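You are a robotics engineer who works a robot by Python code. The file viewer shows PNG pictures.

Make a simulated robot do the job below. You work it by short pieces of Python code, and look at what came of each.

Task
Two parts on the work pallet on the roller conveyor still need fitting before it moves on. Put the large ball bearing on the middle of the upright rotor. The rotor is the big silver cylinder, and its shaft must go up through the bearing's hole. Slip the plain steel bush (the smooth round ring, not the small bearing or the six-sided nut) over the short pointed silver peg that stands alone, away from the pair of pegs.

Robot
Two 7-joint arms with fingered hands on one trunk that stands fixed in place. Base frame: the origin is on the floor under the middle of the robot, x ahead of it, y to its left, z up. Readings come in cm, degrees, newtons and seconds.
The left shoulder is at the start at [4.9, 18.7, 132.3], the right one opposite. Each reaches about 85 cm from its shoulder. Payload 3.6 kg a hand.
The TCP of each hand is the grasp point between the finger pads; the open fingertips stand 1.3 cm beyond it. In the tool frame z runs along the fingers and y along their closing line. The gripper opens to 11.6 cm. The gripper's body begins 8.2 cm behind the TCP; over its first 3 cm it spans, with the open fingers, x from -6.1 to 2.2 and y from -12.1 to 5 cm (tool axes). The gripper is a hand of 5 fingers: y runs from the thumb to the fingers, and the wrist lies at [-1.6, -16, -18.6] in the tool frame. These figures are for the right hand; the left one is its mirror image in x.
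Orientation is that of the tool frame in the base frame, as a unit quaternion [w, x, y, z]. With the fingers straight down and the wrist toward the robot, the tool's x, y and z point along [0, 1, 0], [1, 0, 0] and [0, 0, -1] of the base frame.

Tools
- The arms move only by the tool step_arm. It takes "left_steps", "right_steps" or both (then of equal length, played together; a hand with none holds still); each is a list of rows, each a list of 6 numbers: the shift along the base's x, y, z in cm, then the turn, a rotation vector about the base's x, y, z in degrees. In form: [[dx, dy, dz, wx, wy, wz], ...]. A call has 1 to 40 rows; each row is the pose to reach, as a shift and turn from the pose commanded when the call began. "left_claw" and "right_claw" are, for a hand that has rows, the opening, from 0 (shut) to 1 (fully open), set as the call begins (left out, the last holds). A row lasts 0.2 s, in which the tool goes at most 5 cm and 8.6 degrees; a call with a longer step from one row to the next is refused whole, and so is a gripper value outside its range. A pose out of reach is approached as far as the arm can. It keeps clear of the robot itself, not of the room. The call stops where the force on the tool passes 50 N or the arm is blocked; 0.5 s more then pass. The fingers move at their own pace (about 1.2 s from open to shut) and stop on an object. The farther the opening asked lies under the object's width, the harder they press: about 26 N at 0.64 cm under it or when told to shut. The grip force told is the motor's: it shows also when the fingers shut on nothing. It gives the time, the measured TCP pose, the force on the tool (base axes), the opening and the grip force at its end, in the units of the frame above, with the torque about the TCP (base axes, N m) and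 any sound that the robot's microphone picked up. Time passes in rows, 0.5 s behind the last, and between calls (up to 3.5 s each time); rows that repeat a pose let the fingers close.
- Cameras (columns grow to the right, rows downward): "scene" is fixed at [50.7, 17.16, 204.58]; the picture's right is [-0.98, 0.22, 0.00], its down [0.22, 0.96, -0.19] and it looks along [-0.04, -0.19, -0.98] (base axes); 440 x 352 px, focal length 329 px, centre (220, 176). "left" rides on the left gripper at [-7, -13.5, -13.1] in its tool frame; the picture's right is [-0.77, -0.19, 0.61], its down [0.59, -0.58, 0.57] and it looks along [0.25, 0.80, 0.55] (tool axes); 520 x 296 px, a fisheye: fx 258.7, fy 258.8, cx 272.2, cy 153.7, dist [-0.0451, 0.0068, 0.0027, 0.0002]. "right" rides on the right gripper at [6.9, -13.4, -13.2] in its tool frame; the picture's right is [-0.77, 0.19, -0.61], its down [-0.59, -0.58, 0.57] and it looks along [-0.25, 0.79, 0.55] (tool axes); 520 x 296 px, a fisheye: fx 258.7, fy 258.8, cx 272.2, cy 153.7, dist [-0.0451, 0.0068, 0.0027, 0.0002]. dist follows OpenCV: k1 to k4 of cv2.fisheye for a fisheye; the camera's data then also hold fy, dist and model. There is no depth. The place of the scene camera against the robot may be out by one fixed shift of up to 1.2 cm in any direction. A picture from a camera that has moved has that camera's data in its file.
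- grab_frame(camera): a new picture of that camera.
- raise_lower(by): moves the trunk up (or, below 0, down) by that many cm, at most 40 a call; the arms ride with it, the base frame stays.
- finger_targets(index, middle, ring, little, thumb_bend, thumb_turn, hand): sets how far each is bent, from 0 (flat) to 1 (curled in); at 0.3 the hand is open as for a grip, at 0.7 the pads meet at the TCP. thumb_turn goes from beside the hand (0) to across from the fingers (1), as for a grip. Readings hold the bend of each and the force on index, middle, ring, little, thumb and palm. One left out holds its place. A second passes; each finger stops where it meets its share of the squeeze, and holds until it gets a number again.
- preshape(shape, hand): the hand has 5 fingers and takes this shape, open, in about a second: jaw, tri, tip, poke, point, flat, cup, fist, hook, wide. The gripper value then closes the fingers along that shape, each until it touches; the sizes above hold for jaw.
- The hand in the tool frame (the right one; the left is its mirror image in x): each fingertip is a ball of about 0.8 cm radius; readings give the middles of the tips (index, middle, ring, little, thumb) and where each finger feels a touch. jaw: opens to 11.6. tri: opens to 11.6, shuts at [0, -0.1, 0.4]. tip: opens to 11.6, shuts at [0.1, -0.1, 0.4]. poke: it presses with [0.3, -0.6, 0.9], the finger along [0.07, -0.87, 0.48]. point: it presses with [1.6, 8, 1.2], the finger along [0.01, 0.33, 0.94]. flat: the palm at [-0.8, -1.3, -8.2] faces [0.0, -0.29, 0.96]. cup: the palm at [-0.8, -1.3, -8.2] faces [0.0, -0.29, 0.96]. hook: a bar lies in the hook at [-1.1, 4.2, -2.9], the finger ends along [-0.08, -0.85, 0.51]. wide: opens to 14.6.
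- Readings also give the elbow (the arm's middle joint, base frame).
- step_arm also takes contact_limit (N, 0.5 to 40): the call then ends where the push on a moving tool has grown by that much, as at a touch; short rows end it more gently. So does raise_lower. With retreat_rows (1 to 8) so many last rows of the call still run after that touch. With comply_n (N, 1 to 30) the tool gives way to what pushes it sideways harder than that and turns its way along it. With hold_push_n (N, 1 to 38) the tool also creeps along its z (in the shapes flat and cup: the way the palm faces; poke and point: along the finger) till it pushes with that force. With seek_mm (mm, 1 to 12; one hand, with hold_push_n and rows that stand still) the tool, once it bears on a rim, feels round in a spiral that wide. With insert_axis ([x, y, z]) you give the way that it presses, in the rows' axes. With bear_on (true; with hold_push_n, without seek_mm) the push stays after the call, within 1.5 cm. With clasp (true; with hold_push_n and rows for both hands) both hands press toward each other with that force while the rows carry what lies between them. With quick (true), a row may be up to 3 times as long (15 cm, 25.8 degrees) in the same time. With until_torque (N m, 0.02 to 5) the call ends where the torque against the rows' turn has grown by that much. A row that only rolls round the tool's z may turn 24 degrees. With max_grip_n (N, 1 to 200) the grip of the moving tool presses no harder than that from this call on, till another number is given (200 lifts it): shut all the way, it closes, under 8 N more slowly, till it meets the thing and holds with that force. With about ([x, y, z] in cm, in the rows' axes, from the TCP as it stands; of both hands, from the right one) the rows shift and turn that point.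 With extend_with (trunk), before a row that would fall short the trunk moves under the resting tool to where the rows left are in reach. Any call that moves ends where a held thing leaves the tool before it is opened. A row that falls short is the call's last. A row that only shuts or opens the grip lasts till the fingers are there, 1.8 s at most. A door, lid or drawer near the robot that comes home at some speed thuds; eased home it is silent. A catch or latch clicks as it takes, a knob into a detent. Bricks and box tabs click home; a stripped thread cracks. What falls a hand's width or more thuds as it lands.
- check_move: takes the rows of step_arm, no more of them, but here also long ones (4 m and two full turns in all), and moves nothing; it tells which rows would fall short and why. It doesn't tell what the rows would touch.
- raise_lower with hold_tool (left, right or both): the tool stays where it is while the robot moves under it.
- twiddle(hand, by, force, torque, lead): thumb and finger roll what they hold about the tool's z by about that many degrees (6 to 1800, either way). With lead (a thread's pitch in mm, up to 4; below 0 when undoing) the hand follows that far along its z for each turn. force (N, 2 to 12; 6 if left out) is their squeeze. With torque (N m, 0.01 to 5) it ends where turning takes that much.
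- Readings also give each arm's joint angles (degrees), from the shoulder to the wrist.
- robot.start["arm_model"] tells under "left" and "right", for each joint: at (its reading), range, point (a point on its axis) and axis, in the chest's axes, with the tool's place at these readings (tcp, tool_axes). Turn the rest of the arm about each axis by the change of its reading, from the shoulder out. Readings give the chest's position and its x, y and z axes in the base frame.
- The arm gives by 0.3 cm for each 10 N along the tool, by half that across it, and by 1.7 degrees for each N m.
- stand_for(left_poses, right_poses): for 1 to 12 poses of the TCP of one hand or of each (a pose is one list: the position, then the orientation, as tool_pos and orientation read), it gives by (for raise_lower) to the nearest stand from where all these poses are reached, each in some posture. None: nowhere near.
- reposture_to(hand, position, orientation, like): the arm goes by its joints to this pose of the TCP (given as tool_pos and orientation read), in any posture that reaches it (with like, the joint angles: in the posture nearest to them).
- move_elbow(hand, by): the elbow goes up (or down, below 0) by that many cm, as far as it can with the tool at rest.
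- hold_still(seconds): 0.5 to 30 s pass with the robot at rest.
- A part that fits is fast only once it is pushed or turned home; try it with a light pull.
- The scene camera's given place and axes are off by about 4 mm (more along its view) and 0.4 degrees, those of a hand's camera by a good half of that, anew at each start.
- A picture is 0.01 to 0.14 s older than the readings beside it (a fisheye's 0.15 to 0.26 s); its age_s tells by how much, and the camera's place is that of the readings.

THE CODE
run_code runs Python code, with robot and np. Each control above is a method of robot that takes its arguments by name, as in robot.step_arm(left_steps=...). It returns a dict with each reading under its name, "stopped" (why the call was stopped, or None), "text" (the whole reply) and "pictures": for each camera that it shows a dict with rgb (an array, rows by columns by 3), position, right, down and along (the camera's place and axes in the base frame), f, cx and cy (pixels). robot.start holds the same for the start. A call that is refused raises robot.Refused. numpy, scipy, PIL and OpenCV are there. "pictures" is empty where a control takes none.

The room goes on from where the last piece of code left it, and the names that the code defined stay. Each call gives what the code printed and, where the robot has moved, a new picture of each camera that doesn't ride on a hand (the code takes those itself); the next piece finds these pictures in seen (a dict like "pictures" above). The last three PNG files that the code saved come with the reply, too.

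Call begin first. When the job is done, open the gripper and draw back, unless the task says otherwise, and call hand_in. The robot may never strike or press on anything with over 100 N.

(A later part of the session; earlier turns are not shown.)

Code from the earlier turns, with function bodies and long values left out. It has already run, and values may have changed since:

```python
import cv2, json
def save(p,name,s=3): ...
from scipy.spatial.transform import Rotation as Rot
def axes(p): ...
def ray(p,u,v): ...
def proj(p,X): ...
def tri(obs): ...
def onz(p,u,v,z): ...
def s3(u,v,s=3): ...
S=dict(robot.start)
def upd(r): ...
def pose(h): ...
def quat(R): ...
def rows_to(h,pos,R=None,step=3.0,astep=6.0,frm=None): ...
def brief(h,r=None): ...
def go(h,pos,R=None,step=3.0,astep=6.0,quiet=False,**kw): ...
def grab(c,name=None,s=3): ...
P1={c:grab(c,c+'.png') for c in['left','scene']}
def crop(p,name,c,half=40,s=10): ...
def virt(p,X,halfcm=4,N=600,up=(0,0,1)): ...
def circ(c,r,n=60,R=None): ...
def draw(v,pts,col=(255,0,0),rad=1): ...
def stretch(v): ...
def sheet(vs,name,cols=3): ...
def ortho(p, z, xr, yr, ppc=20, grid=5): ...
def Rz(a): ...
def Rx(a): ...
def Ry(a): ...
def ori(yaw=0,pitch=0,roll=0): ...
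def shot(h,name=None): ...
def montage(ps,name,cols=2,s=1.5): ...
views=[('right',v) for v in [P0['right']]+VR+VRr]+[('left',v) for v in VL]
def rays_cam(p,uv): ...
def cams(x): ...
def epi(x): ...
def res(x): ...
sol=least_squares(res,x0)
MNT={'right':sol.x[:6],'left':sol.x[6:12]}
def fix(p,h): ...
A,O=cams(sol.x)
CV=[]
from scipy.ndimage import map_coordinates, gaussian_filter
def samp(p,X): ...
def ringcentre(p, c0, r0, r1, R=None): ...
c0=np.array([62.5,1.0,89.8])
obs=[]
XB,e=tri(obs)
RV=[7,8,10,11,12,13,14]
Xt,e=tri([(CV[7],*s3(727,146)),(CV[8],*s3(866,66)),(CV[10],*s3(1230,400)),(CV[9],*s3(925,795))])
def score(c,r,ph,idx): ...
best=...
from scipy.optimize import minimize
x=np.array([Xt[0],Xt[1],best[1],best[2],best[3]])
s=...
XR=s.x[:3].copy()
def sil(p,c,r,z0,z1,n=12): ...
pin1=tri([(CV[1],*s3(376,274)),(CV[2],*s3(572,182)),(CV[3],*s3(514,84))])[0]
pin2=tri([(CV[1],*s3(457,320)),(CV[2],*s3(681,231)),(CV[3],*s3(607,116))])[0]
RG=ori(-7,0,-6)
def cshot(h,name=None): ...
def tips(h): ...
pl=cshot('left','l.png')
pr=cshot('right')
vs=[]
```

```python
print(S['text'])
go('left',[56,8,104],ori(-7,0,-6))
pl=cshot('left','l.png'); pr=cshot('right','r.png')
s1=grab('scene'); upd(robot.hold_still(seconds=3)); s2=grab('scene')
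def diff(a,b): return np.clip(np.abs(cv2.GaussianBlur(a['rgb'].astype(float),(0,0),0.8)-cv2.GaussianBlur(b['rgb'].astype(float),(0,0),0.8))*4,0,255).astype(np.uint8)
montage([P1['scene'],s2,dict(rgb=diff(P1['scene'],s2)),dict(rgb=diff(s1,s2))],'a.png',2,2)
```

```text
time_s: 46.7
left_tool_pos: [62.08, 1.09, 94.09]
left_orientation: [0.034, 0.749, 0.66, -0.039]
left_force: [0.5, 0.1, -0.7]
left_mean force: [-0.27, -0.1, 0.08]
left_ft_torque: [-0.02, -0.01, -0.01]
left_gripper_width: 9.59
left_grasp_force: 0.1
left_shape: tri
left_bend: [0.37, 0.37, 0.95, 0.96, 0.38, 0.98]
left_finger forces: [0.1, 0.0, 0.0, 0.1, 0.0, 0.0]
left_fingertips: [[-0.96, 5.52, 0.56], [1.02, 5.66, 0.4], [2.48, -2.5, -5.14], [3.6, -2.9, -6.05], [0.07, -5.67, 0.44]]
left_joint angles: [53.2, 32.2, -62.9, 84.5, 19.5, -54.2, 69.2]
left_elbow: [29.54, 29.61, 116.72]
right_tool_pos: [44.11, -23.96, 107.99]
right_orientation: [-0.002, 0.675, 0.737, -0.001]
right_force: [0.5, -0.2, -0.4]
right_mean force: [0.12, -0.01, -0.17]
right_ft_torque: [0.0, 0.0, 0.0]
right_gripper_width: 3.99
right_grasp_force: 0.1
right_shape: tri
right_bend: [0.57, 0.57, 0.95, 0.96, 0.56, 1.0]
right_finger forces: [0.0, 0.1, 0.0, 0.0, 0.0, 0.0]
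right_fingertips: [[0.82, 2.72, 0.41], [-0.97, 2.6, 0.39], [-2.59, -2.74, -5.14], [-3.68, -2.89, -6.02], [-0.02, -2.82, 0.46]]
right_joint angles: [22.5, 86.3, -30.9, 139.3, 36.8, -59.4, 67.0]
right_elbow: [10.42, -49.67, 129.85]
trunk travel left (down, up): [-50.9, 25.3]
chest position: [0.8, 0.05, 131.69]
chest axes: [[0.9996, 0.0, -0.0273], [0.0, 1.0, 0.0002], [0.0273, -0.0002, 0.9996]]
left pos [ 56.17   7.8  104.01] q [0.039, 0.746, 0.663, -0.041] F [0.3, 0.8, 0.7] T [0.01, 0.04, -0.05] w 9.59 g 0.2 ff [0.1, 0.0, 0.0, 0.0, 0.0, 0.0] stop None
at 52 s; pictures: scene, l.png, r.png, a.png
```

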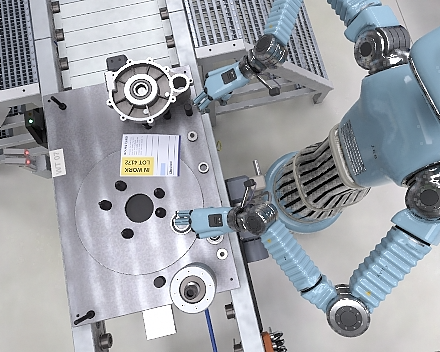

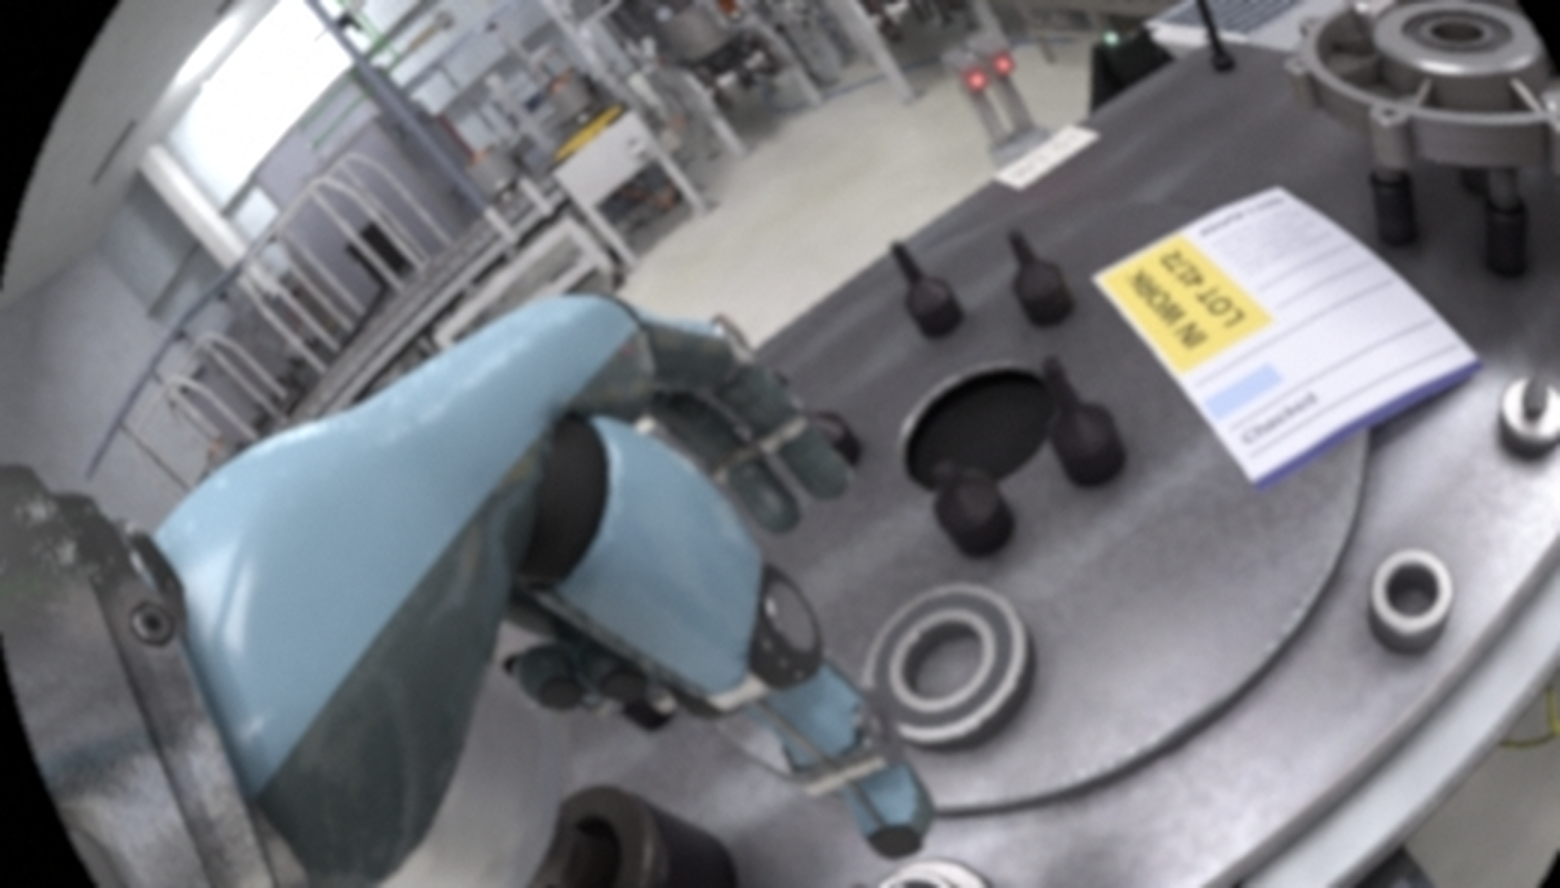

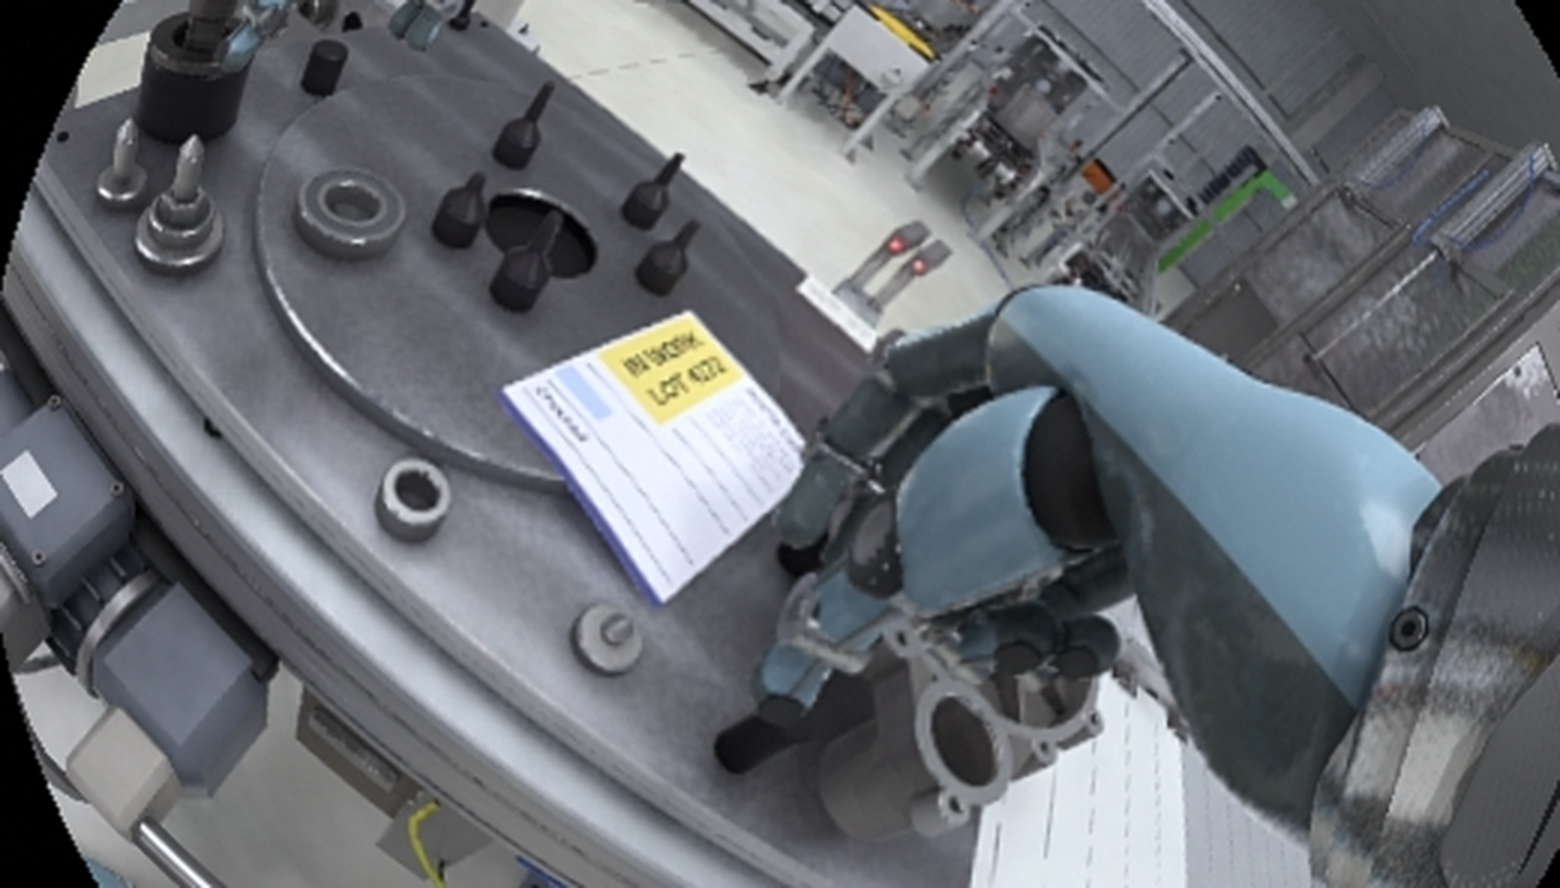

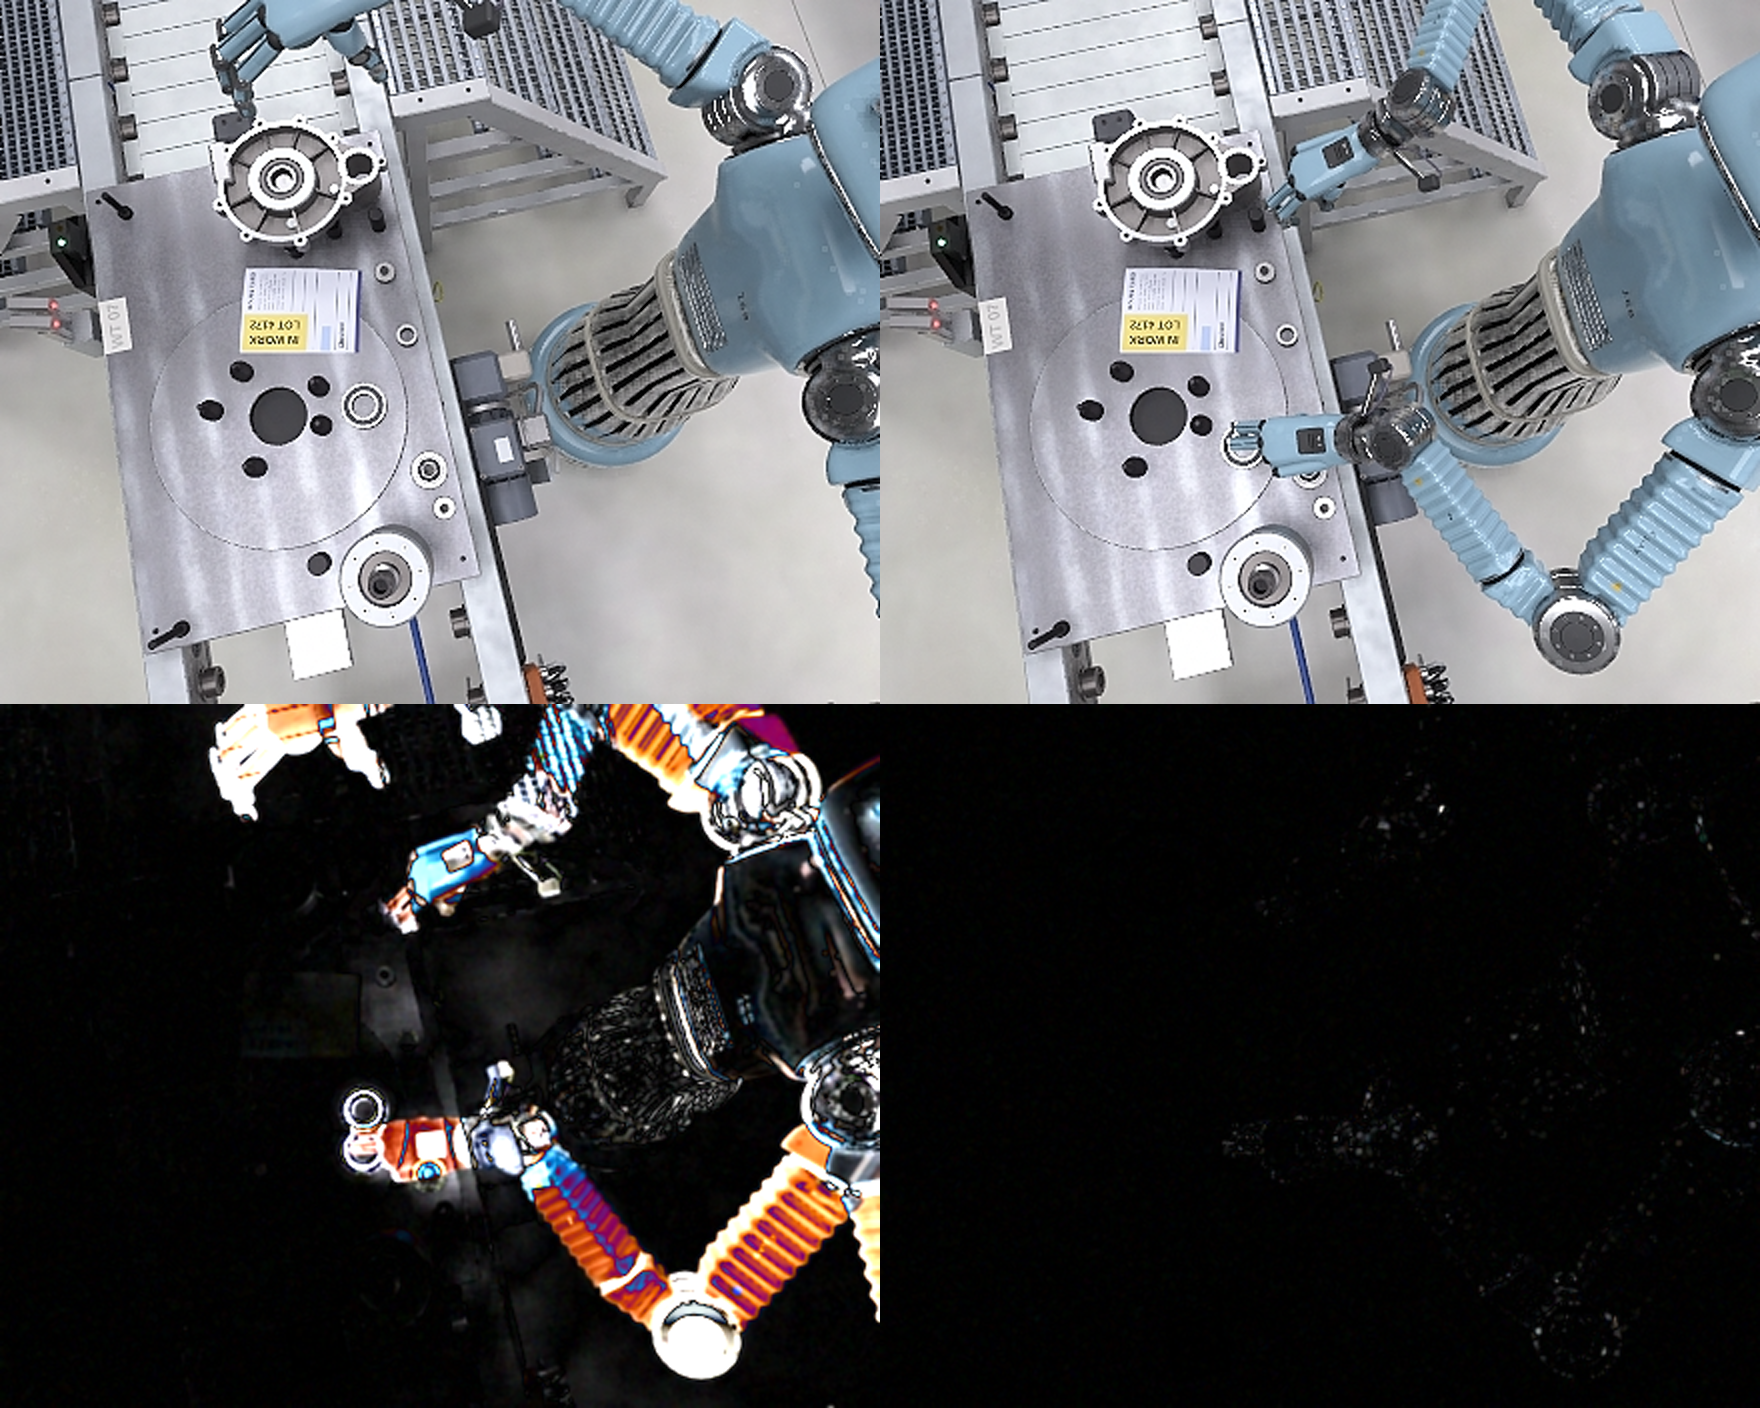

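```python
g=onz(pl,*s3(945,660),90.03); print(g)
cl,sc=ringcentre(pl,g,2.15,3.85); cr,sc2=ringcentre(pr,g,2.15,3.85); print(cl,sc,cr,sc2)
XB2=(cl*0.6+cr*0.4)
upd(robot.preshape(shape='jaw',hand='left'))
RG=ori(0,0,0)
go('left',[XB2[0],XB2[1],100],RG,left_claw=0.85)
go('left',[XB2[0],XB2[1],93],RG,step=1.5,contact_limit=4)
pl=cshot('left'); pr=cshot('right'); print(S['left_fingertips']); print(tips('left')); brief('left')
vs=[]
for p in (pl,pr):
    v=stretch(virt(p,XB2+[0,0,3],11,750)); draw(v,circ(XB2,3.97)); draw(v,tips('left'),(0,255,0),3); vs.append(v)
sheet(vs,'a.png',2)
```

```text
[63.29  7.6  90.03]
[63.52  7.74 90.03] 0.9366208670884044 [63.41  7.88 90.03] 0.9187530803419511
left pos [ 63.36   7.91 100.02] q [-0.002, 0.706, 0.708, 0.001] F [0.9, -0.3, 0.8] T [0.02, 0.01, -0.02] w 9.92 g 0.0 ff [0.0, 0.1, 0.0, 0.0, 0.0, 0.0] stop None
left pos [63.55  7.76 92.99] q [-0.002, 0.707, 0.707, 0.002] F [0.9, 0.3, -0.2] T [0.02, 0.01, 0.02] w 9.91 g 0.2 ff [0.0, 0.0, 0.0, 0.0, 0.1, 0.1] stop None
[[-0.84, 5.64, 0.5], [1.1, 5.69, 0.35], [2.72, 5.72, 0.05], [4.36, 5.99, -1.63], [0.05, -5.88, 0.5]]
[[69.17  6.95 92.51]
 [69.22  8.89 92.67]
 [69.25 10.51 92.98]
 [69.52 12.14 94.66]
 [57.65  7.84 92.51]]
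left pos [63.53  7.79 93.01] q [-0.002, 0.707, 0.707, 0.002] F [0.4, -0.1, -0.4] T [0.04, 0.03, 0.0] w 9.91 g 0.0 ff [0.1, 0.0, 0.0, 0.0, 0.0, 0.1] stop None
at 59 s; pictures: scene, a.png
```

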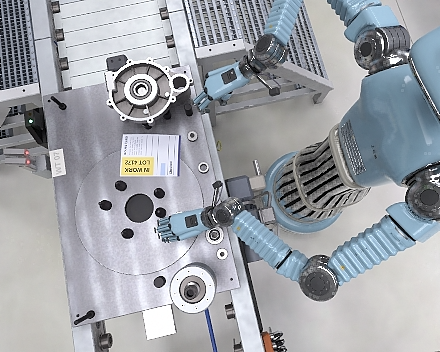

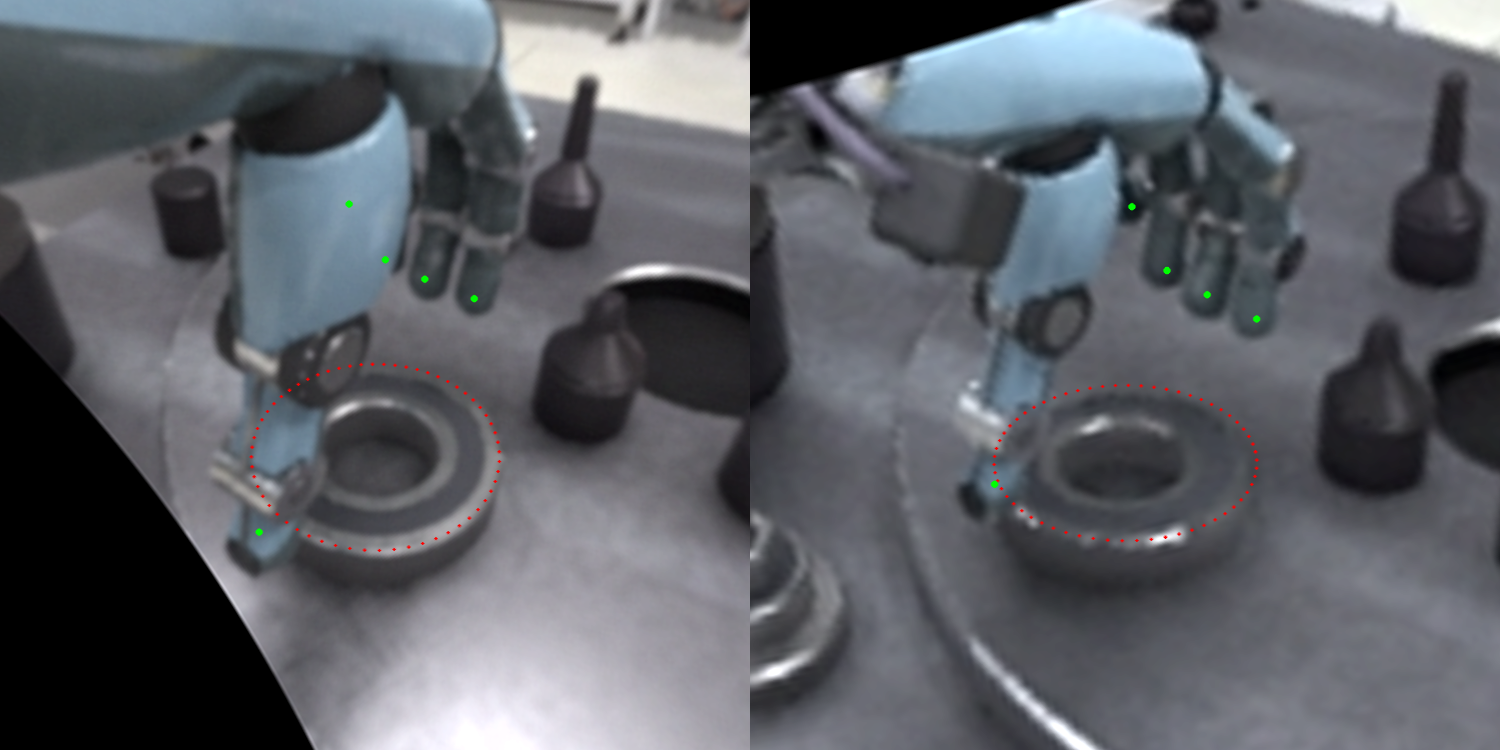

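```python
go('left',[XB2[0],XB2[1],90.5],RG,step=1.0,contact_limit=3)
def rel(h,d,w=(0,0,0),n=1,extra=0,quiet=False,**kw):
    rows=[[float(x) for x in np.r_[d,w]*(i+1)/n] for i in range(n)]; rows+=[rows[-1]]*extra
    r=upd(robot.step_arm(**{h+'_steps':rows},**kw))
    if not quiet: brief(h)
    return r
if S['stopped'] is None:
    rel('left',[0,0,-1.3],n=13,contact_limit=2.5)
print(tips('left'))
pl=cshot('left'); pr=cshot('right'); brief('left'); print(S['left_mean force'])
vs=[]
for p in (pl,pr):
    v=stretch(virt(p,XB2+[0,0,1],9,750)); draw(v,circ(XB2,3.97)); draw(v,tips('left'),(0,255,0),3); vs.append(v)
sheet(vs,'a.png',2)
```

```text
left pos [63.56  7.83 90.5 ] q [0.002, 0.706, 0.708, -0.003] F [0.7, -1.1, -0.7] T [0.01, 0.02, 0.0] w 9.91 g 0.1 ff [0.1, 0.0, 0.1, 0.0, 0.1, 0.1] stop None
left pos [63.56  7.9  89.62] q [0.002, 0.706, 0.708, -0.003] F [-0.4, -0.3, 0.7] T [0.04, 0.01, 0.01] w 9.95 g 0.0 ff [0.1, 0.7, 0.0, 0.1, 0.2, 0.1] stop stopped in row 12 (left hand): the force on the tool changed by as much as was asked; the commanded pose now lies on the row's line, as far along as the tool got
[[69.2   7.07 89.12]
 [69.25  9.01 89.25]
 [69.27 10.64 89.54]
 [69.67 12.41 91.15]
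 [57.78  7.87 89.11]]
left pos [63.4   7.71 89.58] q [0.002, 0.706, 0.708, -0.003] F [0.1, 0.6, 0.0] T [-0.02, 0.06, 0.0] w 9.85 g 0.1 ff [0.0, 0.2, 0.0, 0.1, 0.7, 0.0] stop None
[0.13, -0.09, 0.65]
at 64 s; pictures: scene, a.png
```

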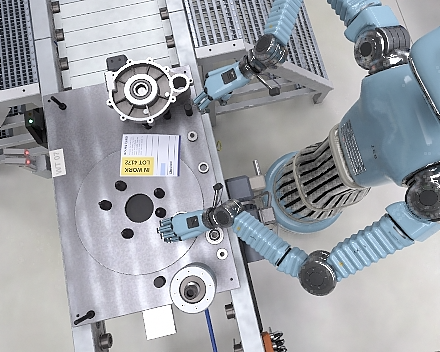

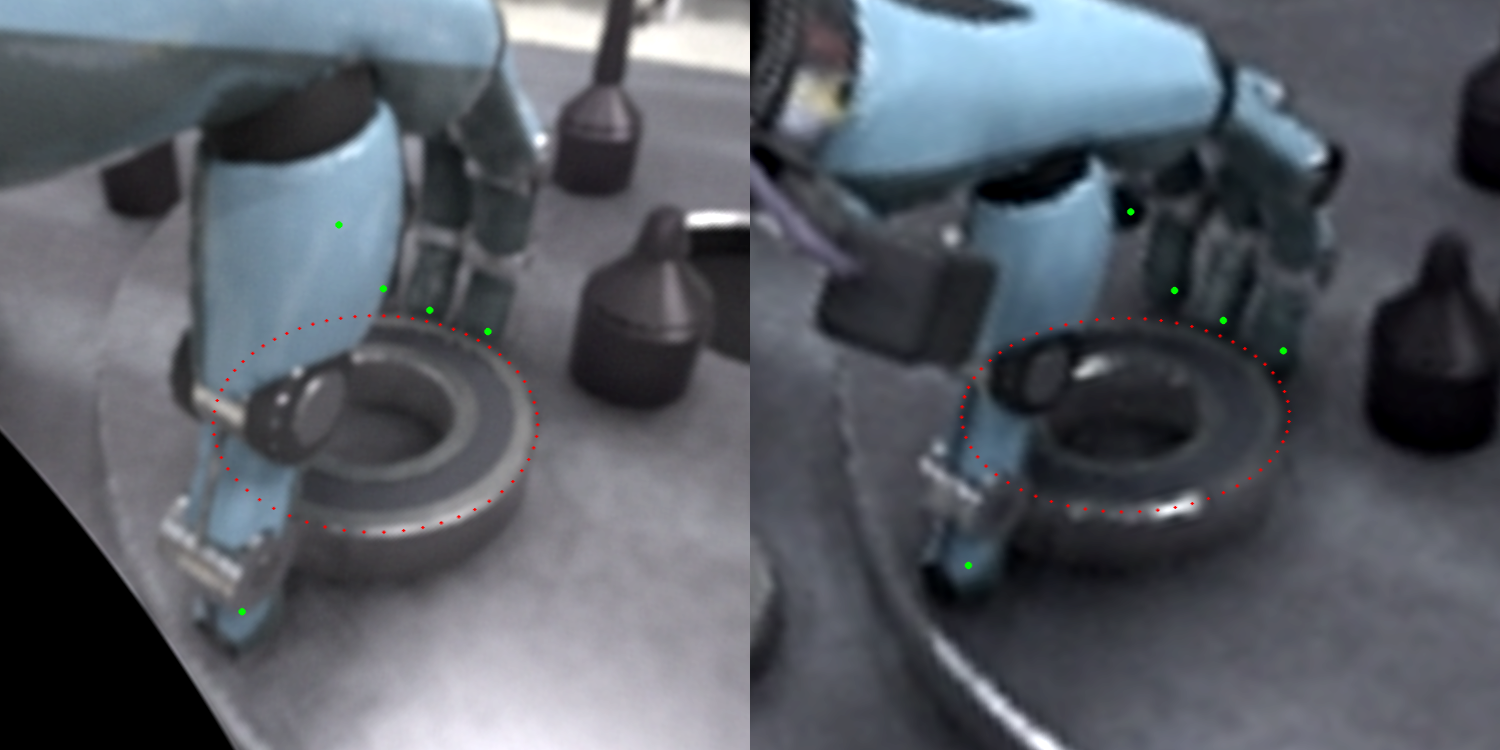

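```python
rel('left',[0,0,0.1],n=1,extra=1)
r=upd(robot.finger_targets(hand='left',index=0.7,middle=0.7,thumb_bend=0.7)); print('\n'.join(l for l in r['text'].split('\n') if not l.startswith('right')))
pl=cshot('left'); pr=cshot('right'); brief('left'); print(S['left_mean force'],S['left_fingertips'])
vs=[]
for p in (pl,pr):
    v=stretch(virt(p,XB2+[0,0,1],9,750)); draw(v,circ(XB2,3.97)); draw(v,tips('left'),(0,255,0),3); vs.append(v)
sheet(vs,'a.png',2)
```

```text
left pos [63.48  7.77 89.68] q [0.002, 0.706, 0.708, -0.003] F [-0.2, -0.5, -0.3] T [0.0, 0.01, 0.04] w 9.91 g 0.1 ff [0.0, 0.0, 0.0, 0.1, 0.1, 0.1] stop None
time_s: 66.1
left_tool_pos: [63.36, 7.96, 89.87]
left_orientation: [0.002, 0.706, 0.708, -0.003]
left_force: [-1.7, 1.2, 2.4]
left_mean force: [-0.6, 0.17, 1.56]
left_ft_torque: [-0.01, 0.1, 0.0]
left_gripper_width: 7.82
left_grasp_force: 26.7
left_shape: fingers
left_bend: [0.45, 0.46, 0.36, 0.36, 0.37, 0.98]
left_finger forces: [11.4, 13.4, 0.0, 0.0, 28.4, 0.0]
left_fingertips: [[-1.47, 4.26, 0.62], [0.78, 4.3, 0.47], [2.72, 5.72, 0.05], [4.48, 6.12, -1.57], [-0.15, -5.0, 0.68]]
left_touch: [[-1.24, 3.79, 0.56], [0.72, 3.91, 0.51], -, -, [-0.3, -4.1, -0.21]]
left_joint angles: [50.5, 32.9, -64.2, 78.6, 13.8, -54.8, 72.2]
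left_elbow: [28.42, 30.37, 115.77]
trunk travel left (down, up): [-50.9, 25.3]
chest position: [0.91, -0.03, 131.67]
chest axes: [[0.9996, 0.0003, -0.0268], [-0.0003, 1.0, 0.0001], [0.0268, -0.0001, 0.9996]]
left pos [63.34  7.92 89.88] q [0.001, 0.706, 0.708, -0.003] F [-1.4, 0.3, 2.8] T [-0.05, 0.03, 0.0] w 7.69 g 26.5 ff [10.2, 14.3, 0.0, 0.0, 27.9, 0.0] stop None
[-1.93, 0.53, 2.75] [[-1.77, 4.21, 0.65], [0.78, 4.3, 0.47], [2.72, 5.72, 0.05], [4.48, 6.12, -1.57], [-0.2, -4.77, 0.74]]
at 67 s; pictures: scene, a.png
```

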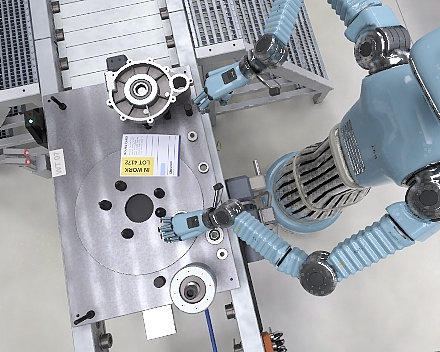

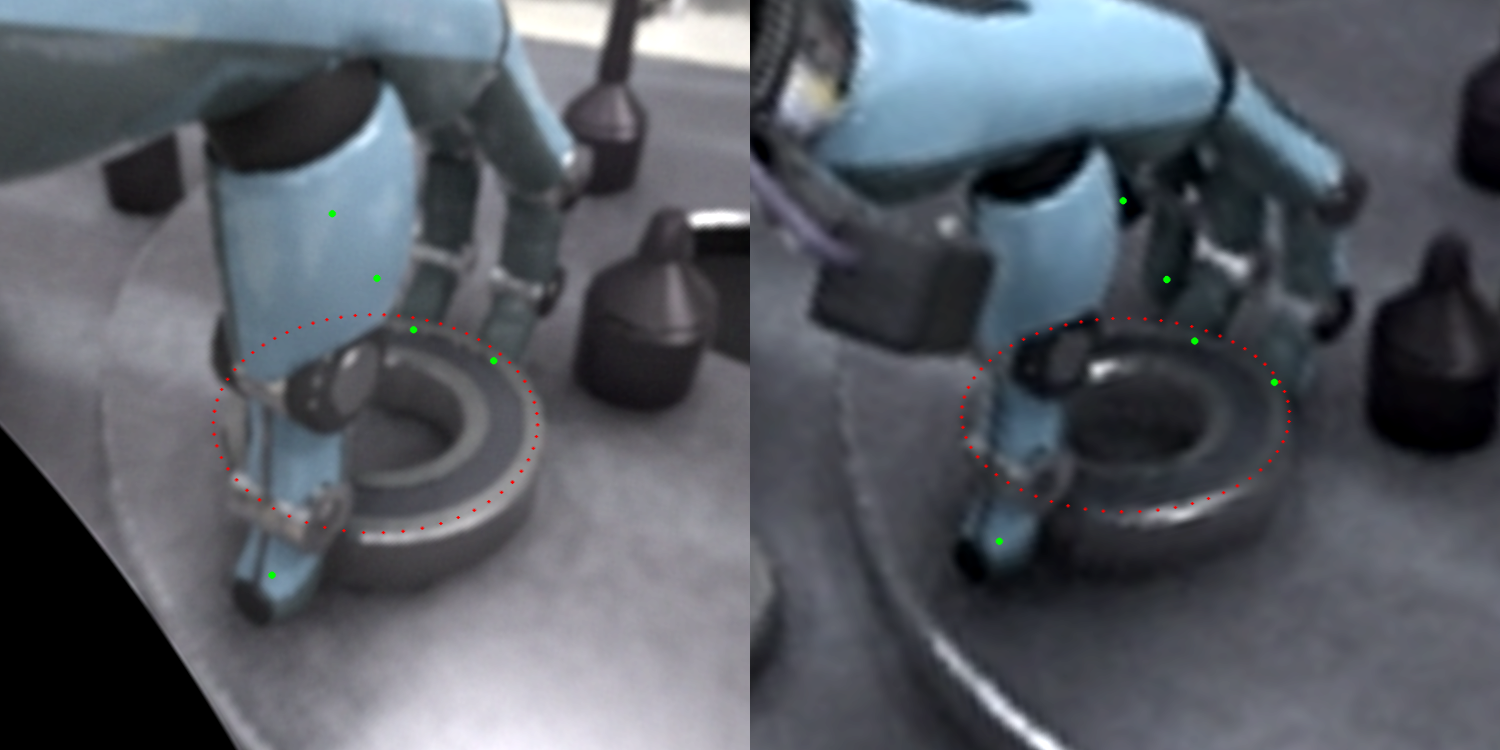

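```python
def gs(h): print('  ',S['time_s'],'meanF',S.get(h+'_mean force'),'w',S[h+'_gripper_width'],S[h+'_finger forces'],S[h+'_fingertips'],S.get(h+'_touch'))
for i in range(3):
    upd(robot.hold_still(seconds=1)); gs('left')
rel('left',[0,0,1.0],n=4,extra=2); gs('left')
for i in range(3):
    upd(robot.hold_still(seconds=1)); gs('left')
pl=cshot('left'); pr=cshot('right'); brief('left')
vs=[]
for p in (pl,pr):
    v=stretch(virt(p,XB2+[0,0,1],9,750)); draw(v,circ(XB2+[-.1,0,1],3.97)); draw(v,tips('left'),(0,255,0),3); vs.append(v)
sheet(vs,'a.png',2)
```

```text
68.1 meanF [-2.1, 0.78, 2.71] w 7.69 [10.3, 14.3, 0.1, 0.1, 28.0, 0.0] [[-1.77, 4.21, 0.65], [0.78, 4.3, 0.47], [2.72, 5.72, 0.05], [4.48, 6.12, -1.57], [-0.2, -4.77, 0.74]] [[-1.65, 3.83, 0.64], [0.65, 3.94, 0.53], None, None, [-0.3, -3.97, -0.22]]
   69.1 meanF [-1.92, 0.7, 2.93] w 7.69 [10.2, 14.4, 0.1, 0.1, 27.9, 0.0] [[-1.77, 4.21, 0.65], [0.78, 4.3, 0.47], [2.72, 5.72, 0.05], [4.48, 6.12, -1.57], [-0.2, -4.77, 0.74]] [[-1.63, 3.85, 0.63], [0.73, 3.93, 0.52], None, None, [-0.26, -4.01, -0.22]]
   70.1 meanF [-1.71, 0.79, 2.91] w 7.69 [10.4, 14.3, 0.0, 0.0, 27.9, 0.0] [[-1.77, 4.21, 0.65], [0.78, 4.3, 0.47], [2.72, 5.72, 0.05], [4.48, 6.12, -1.57], [-0.2, -4.77, 0.74]] [[-1.53, 3.85, 0.6], [0.75, 3.91, 0.53], None, None, [-0.35, -4.05, -0.2]]
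left pos [63.57  7.76 90.77] q [0.001, 0.707, 0.708, -0.002] F [-0.5, -0.9, -2.7] T [0.0, 0.0, -0.02] w 7.68 g 25.0 ff [10.5, 14.1, 0.1, 0.1, 25.0, 0.0] stop None
   71.3 meanF [0.06, -0.36, -3.67] w 7.68 [10.5, 14.1, 0.1, 0.1, 25.0, 0.0] [[-1.77, 4.21, 0.65], [0.78, 4.3, 0.47], [2.72, 5.72, 0.05], [4.48, 6.12, -1.57], [-0.2, -4.77, 0.74]] [[-1.66, 3.77, 0.5], [0.68, 3.88, 0.45], None, None, [-0.26, -4.01, -0.2]]
   72.3 meanF [0.23, 0.09, -3.91] w 7.68 [10.4, 14.1, 0.0, 0.1, 25.0, 0.1] [[-1.77, 4.21, 0.65], [0.78, 4.3, 0.47], [2.72, 5.72, 0.05], [4.48, 6.12, -1.57], [-0.2, -4.77, 0.74]] [[-1.59, 3.86, 0.58], [0.71, 3.97, 0.51], None, None, [-0.31, -4.02, -0.17]]
   73.3 meanF [-0.05, 0.01, -3.61] w 7.68 [10.4, 14.1, 0.0, 0.0, 25.0, 0.0] [[-1.77, 4.21, 0.65], [0.78, 4.3, 0.47], [2.72, 5.72, 0.05], [4.48, 6.12, -1.57], [-0.2, -4.77, 0.74]] [[-1.64, 3.81, 0.6], [0.71, 3.87, 0.49], None, None, [-0.28, -4.02, -0.18]]
   74.3 meanF [-0.23, -0.22, -3.5] w 7.68 [10.4, 14.1, 0.0, 0.0, 25.0, 0.0] [[-1.77, 4.21, 0.65], [0.78, 4.3, 0.47], [2.72, 5.72, 0.05], [4.48, 6.12, -1.57], [-0.2, -4.77, 0.74]] [[-1.6, 3.81, 0.6], [0.64, 3.96, 0.45], None, None, [-0.38, -3.96, -0.16]]
left pos [63.56  7.77 90.75] q [0.001, 0.707, 0.708, -0.002] F [0.6, -0.8, -3.2] T [0.0, 0.03, 0.0] w 7.68 g 24.6 ff [10.4, 14.1, 0.1, 0.0, 25.0, 0.1] stop None
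at 75 s; pictures: scene, a.png
```

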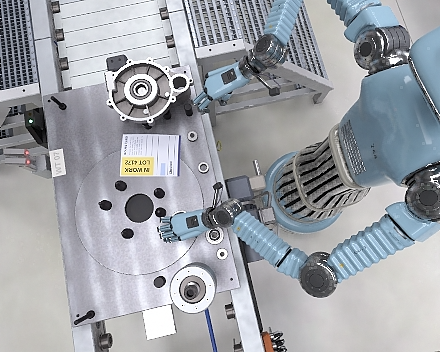

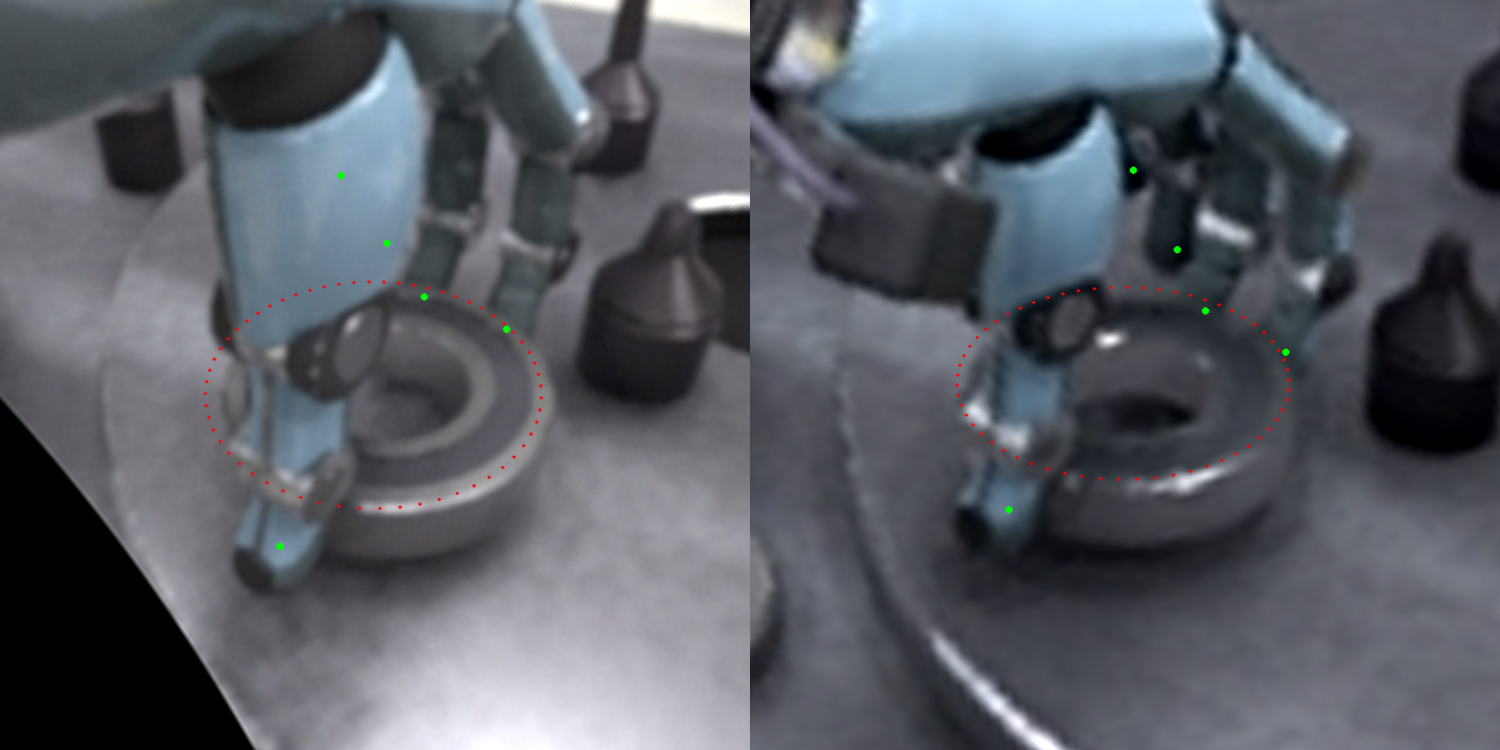

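```python
go('left',[63.4,7.8,97],RG,step=1.0); upd(robot.hold_still(seconds=1)); gs('left')
pl=cshot('left'); pr=cshot('right'); HB=[(pl,pose('left')),(pr,pose('left'))]
go('right',[52,-19,104],ori(20,0,0)); print(S['right_joint angles'])
pr2=cshot('right','r.png'); pl2=cshot('left'); HB+=[(pr2,pose('left')),(pl2,pose('left'))]; gs('left')
vs=[]
for p,(t,R) in HB:
    c=t+R.apply([-0.2,-0.05,-0.2])
    v=stretch(virt(p,c,6,700)); draw(v,circ(c,3.97)); draw(v,circ(c,1.98)); draw(v,circ(c-[0,0,1.78],3.97)); vs.append(v)
sheet(vs,'a.png',2)
```

```text
left pos [63.35  7.95 97.03] q [0.002, 0.709, 0.705, -0.002] F [-0.4, 0.4, -3.5] T [0.0, -0.04, -0.01] w 7.68 g 24.5 ff [10.4, 14.0, 0.1, 0.0, 24.8, 0.0] stop None
   78.2 meanF [0.03, -0.02, -3.42] w 7.68 [10.4, 14.0, 0.0, 0.0, 24.7, 0.1] [[-1.77, 4.21, 0.65], [0.78, 4.3, 0.47], [2.72, 5.72, 0.05], [4.48, 6.12, -1.57], [-0.2, -4.77, 0.74]] [[-1.72, 3.75, 0.57], [0.75, 3.95, 0.46], None, None, [-0.3, -4.02, -0.13]]
right pos [ 51.84 -18.88 104.06] q [-0.001, 0.573, 0.82, 0.0] F [0.7, 0.4, -0.5] T [-0.01, 0.01, -0.01] w 3.99 g 0.1 ff [0.0, 0.1, 0.0, 0.0, 0.0, 0.1] stop None
[35.1, 70.9, -42.1, 119.8, 43.4, -49.6, 42.7]
   81.5 meanF [0.04, -0.05, -3.67] w 7.68 [10.4, 14.1, 0.0, 0.1, 24.9, 0.0] [[-1.77, 4.21, 0.65], [0.78, 4.3, 0.47], [2.72, 5.72, 0.05], [4.48, 6.12, -1.57], [-0.2, -4.77, 0.74]] [[-1.7, 3.81, 0.6], [0.73, 3.86, 0.46], None, None, [-0.33, -4.01, -0.2]]
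at 82 s; pictures: scene, r.png, a.png
```

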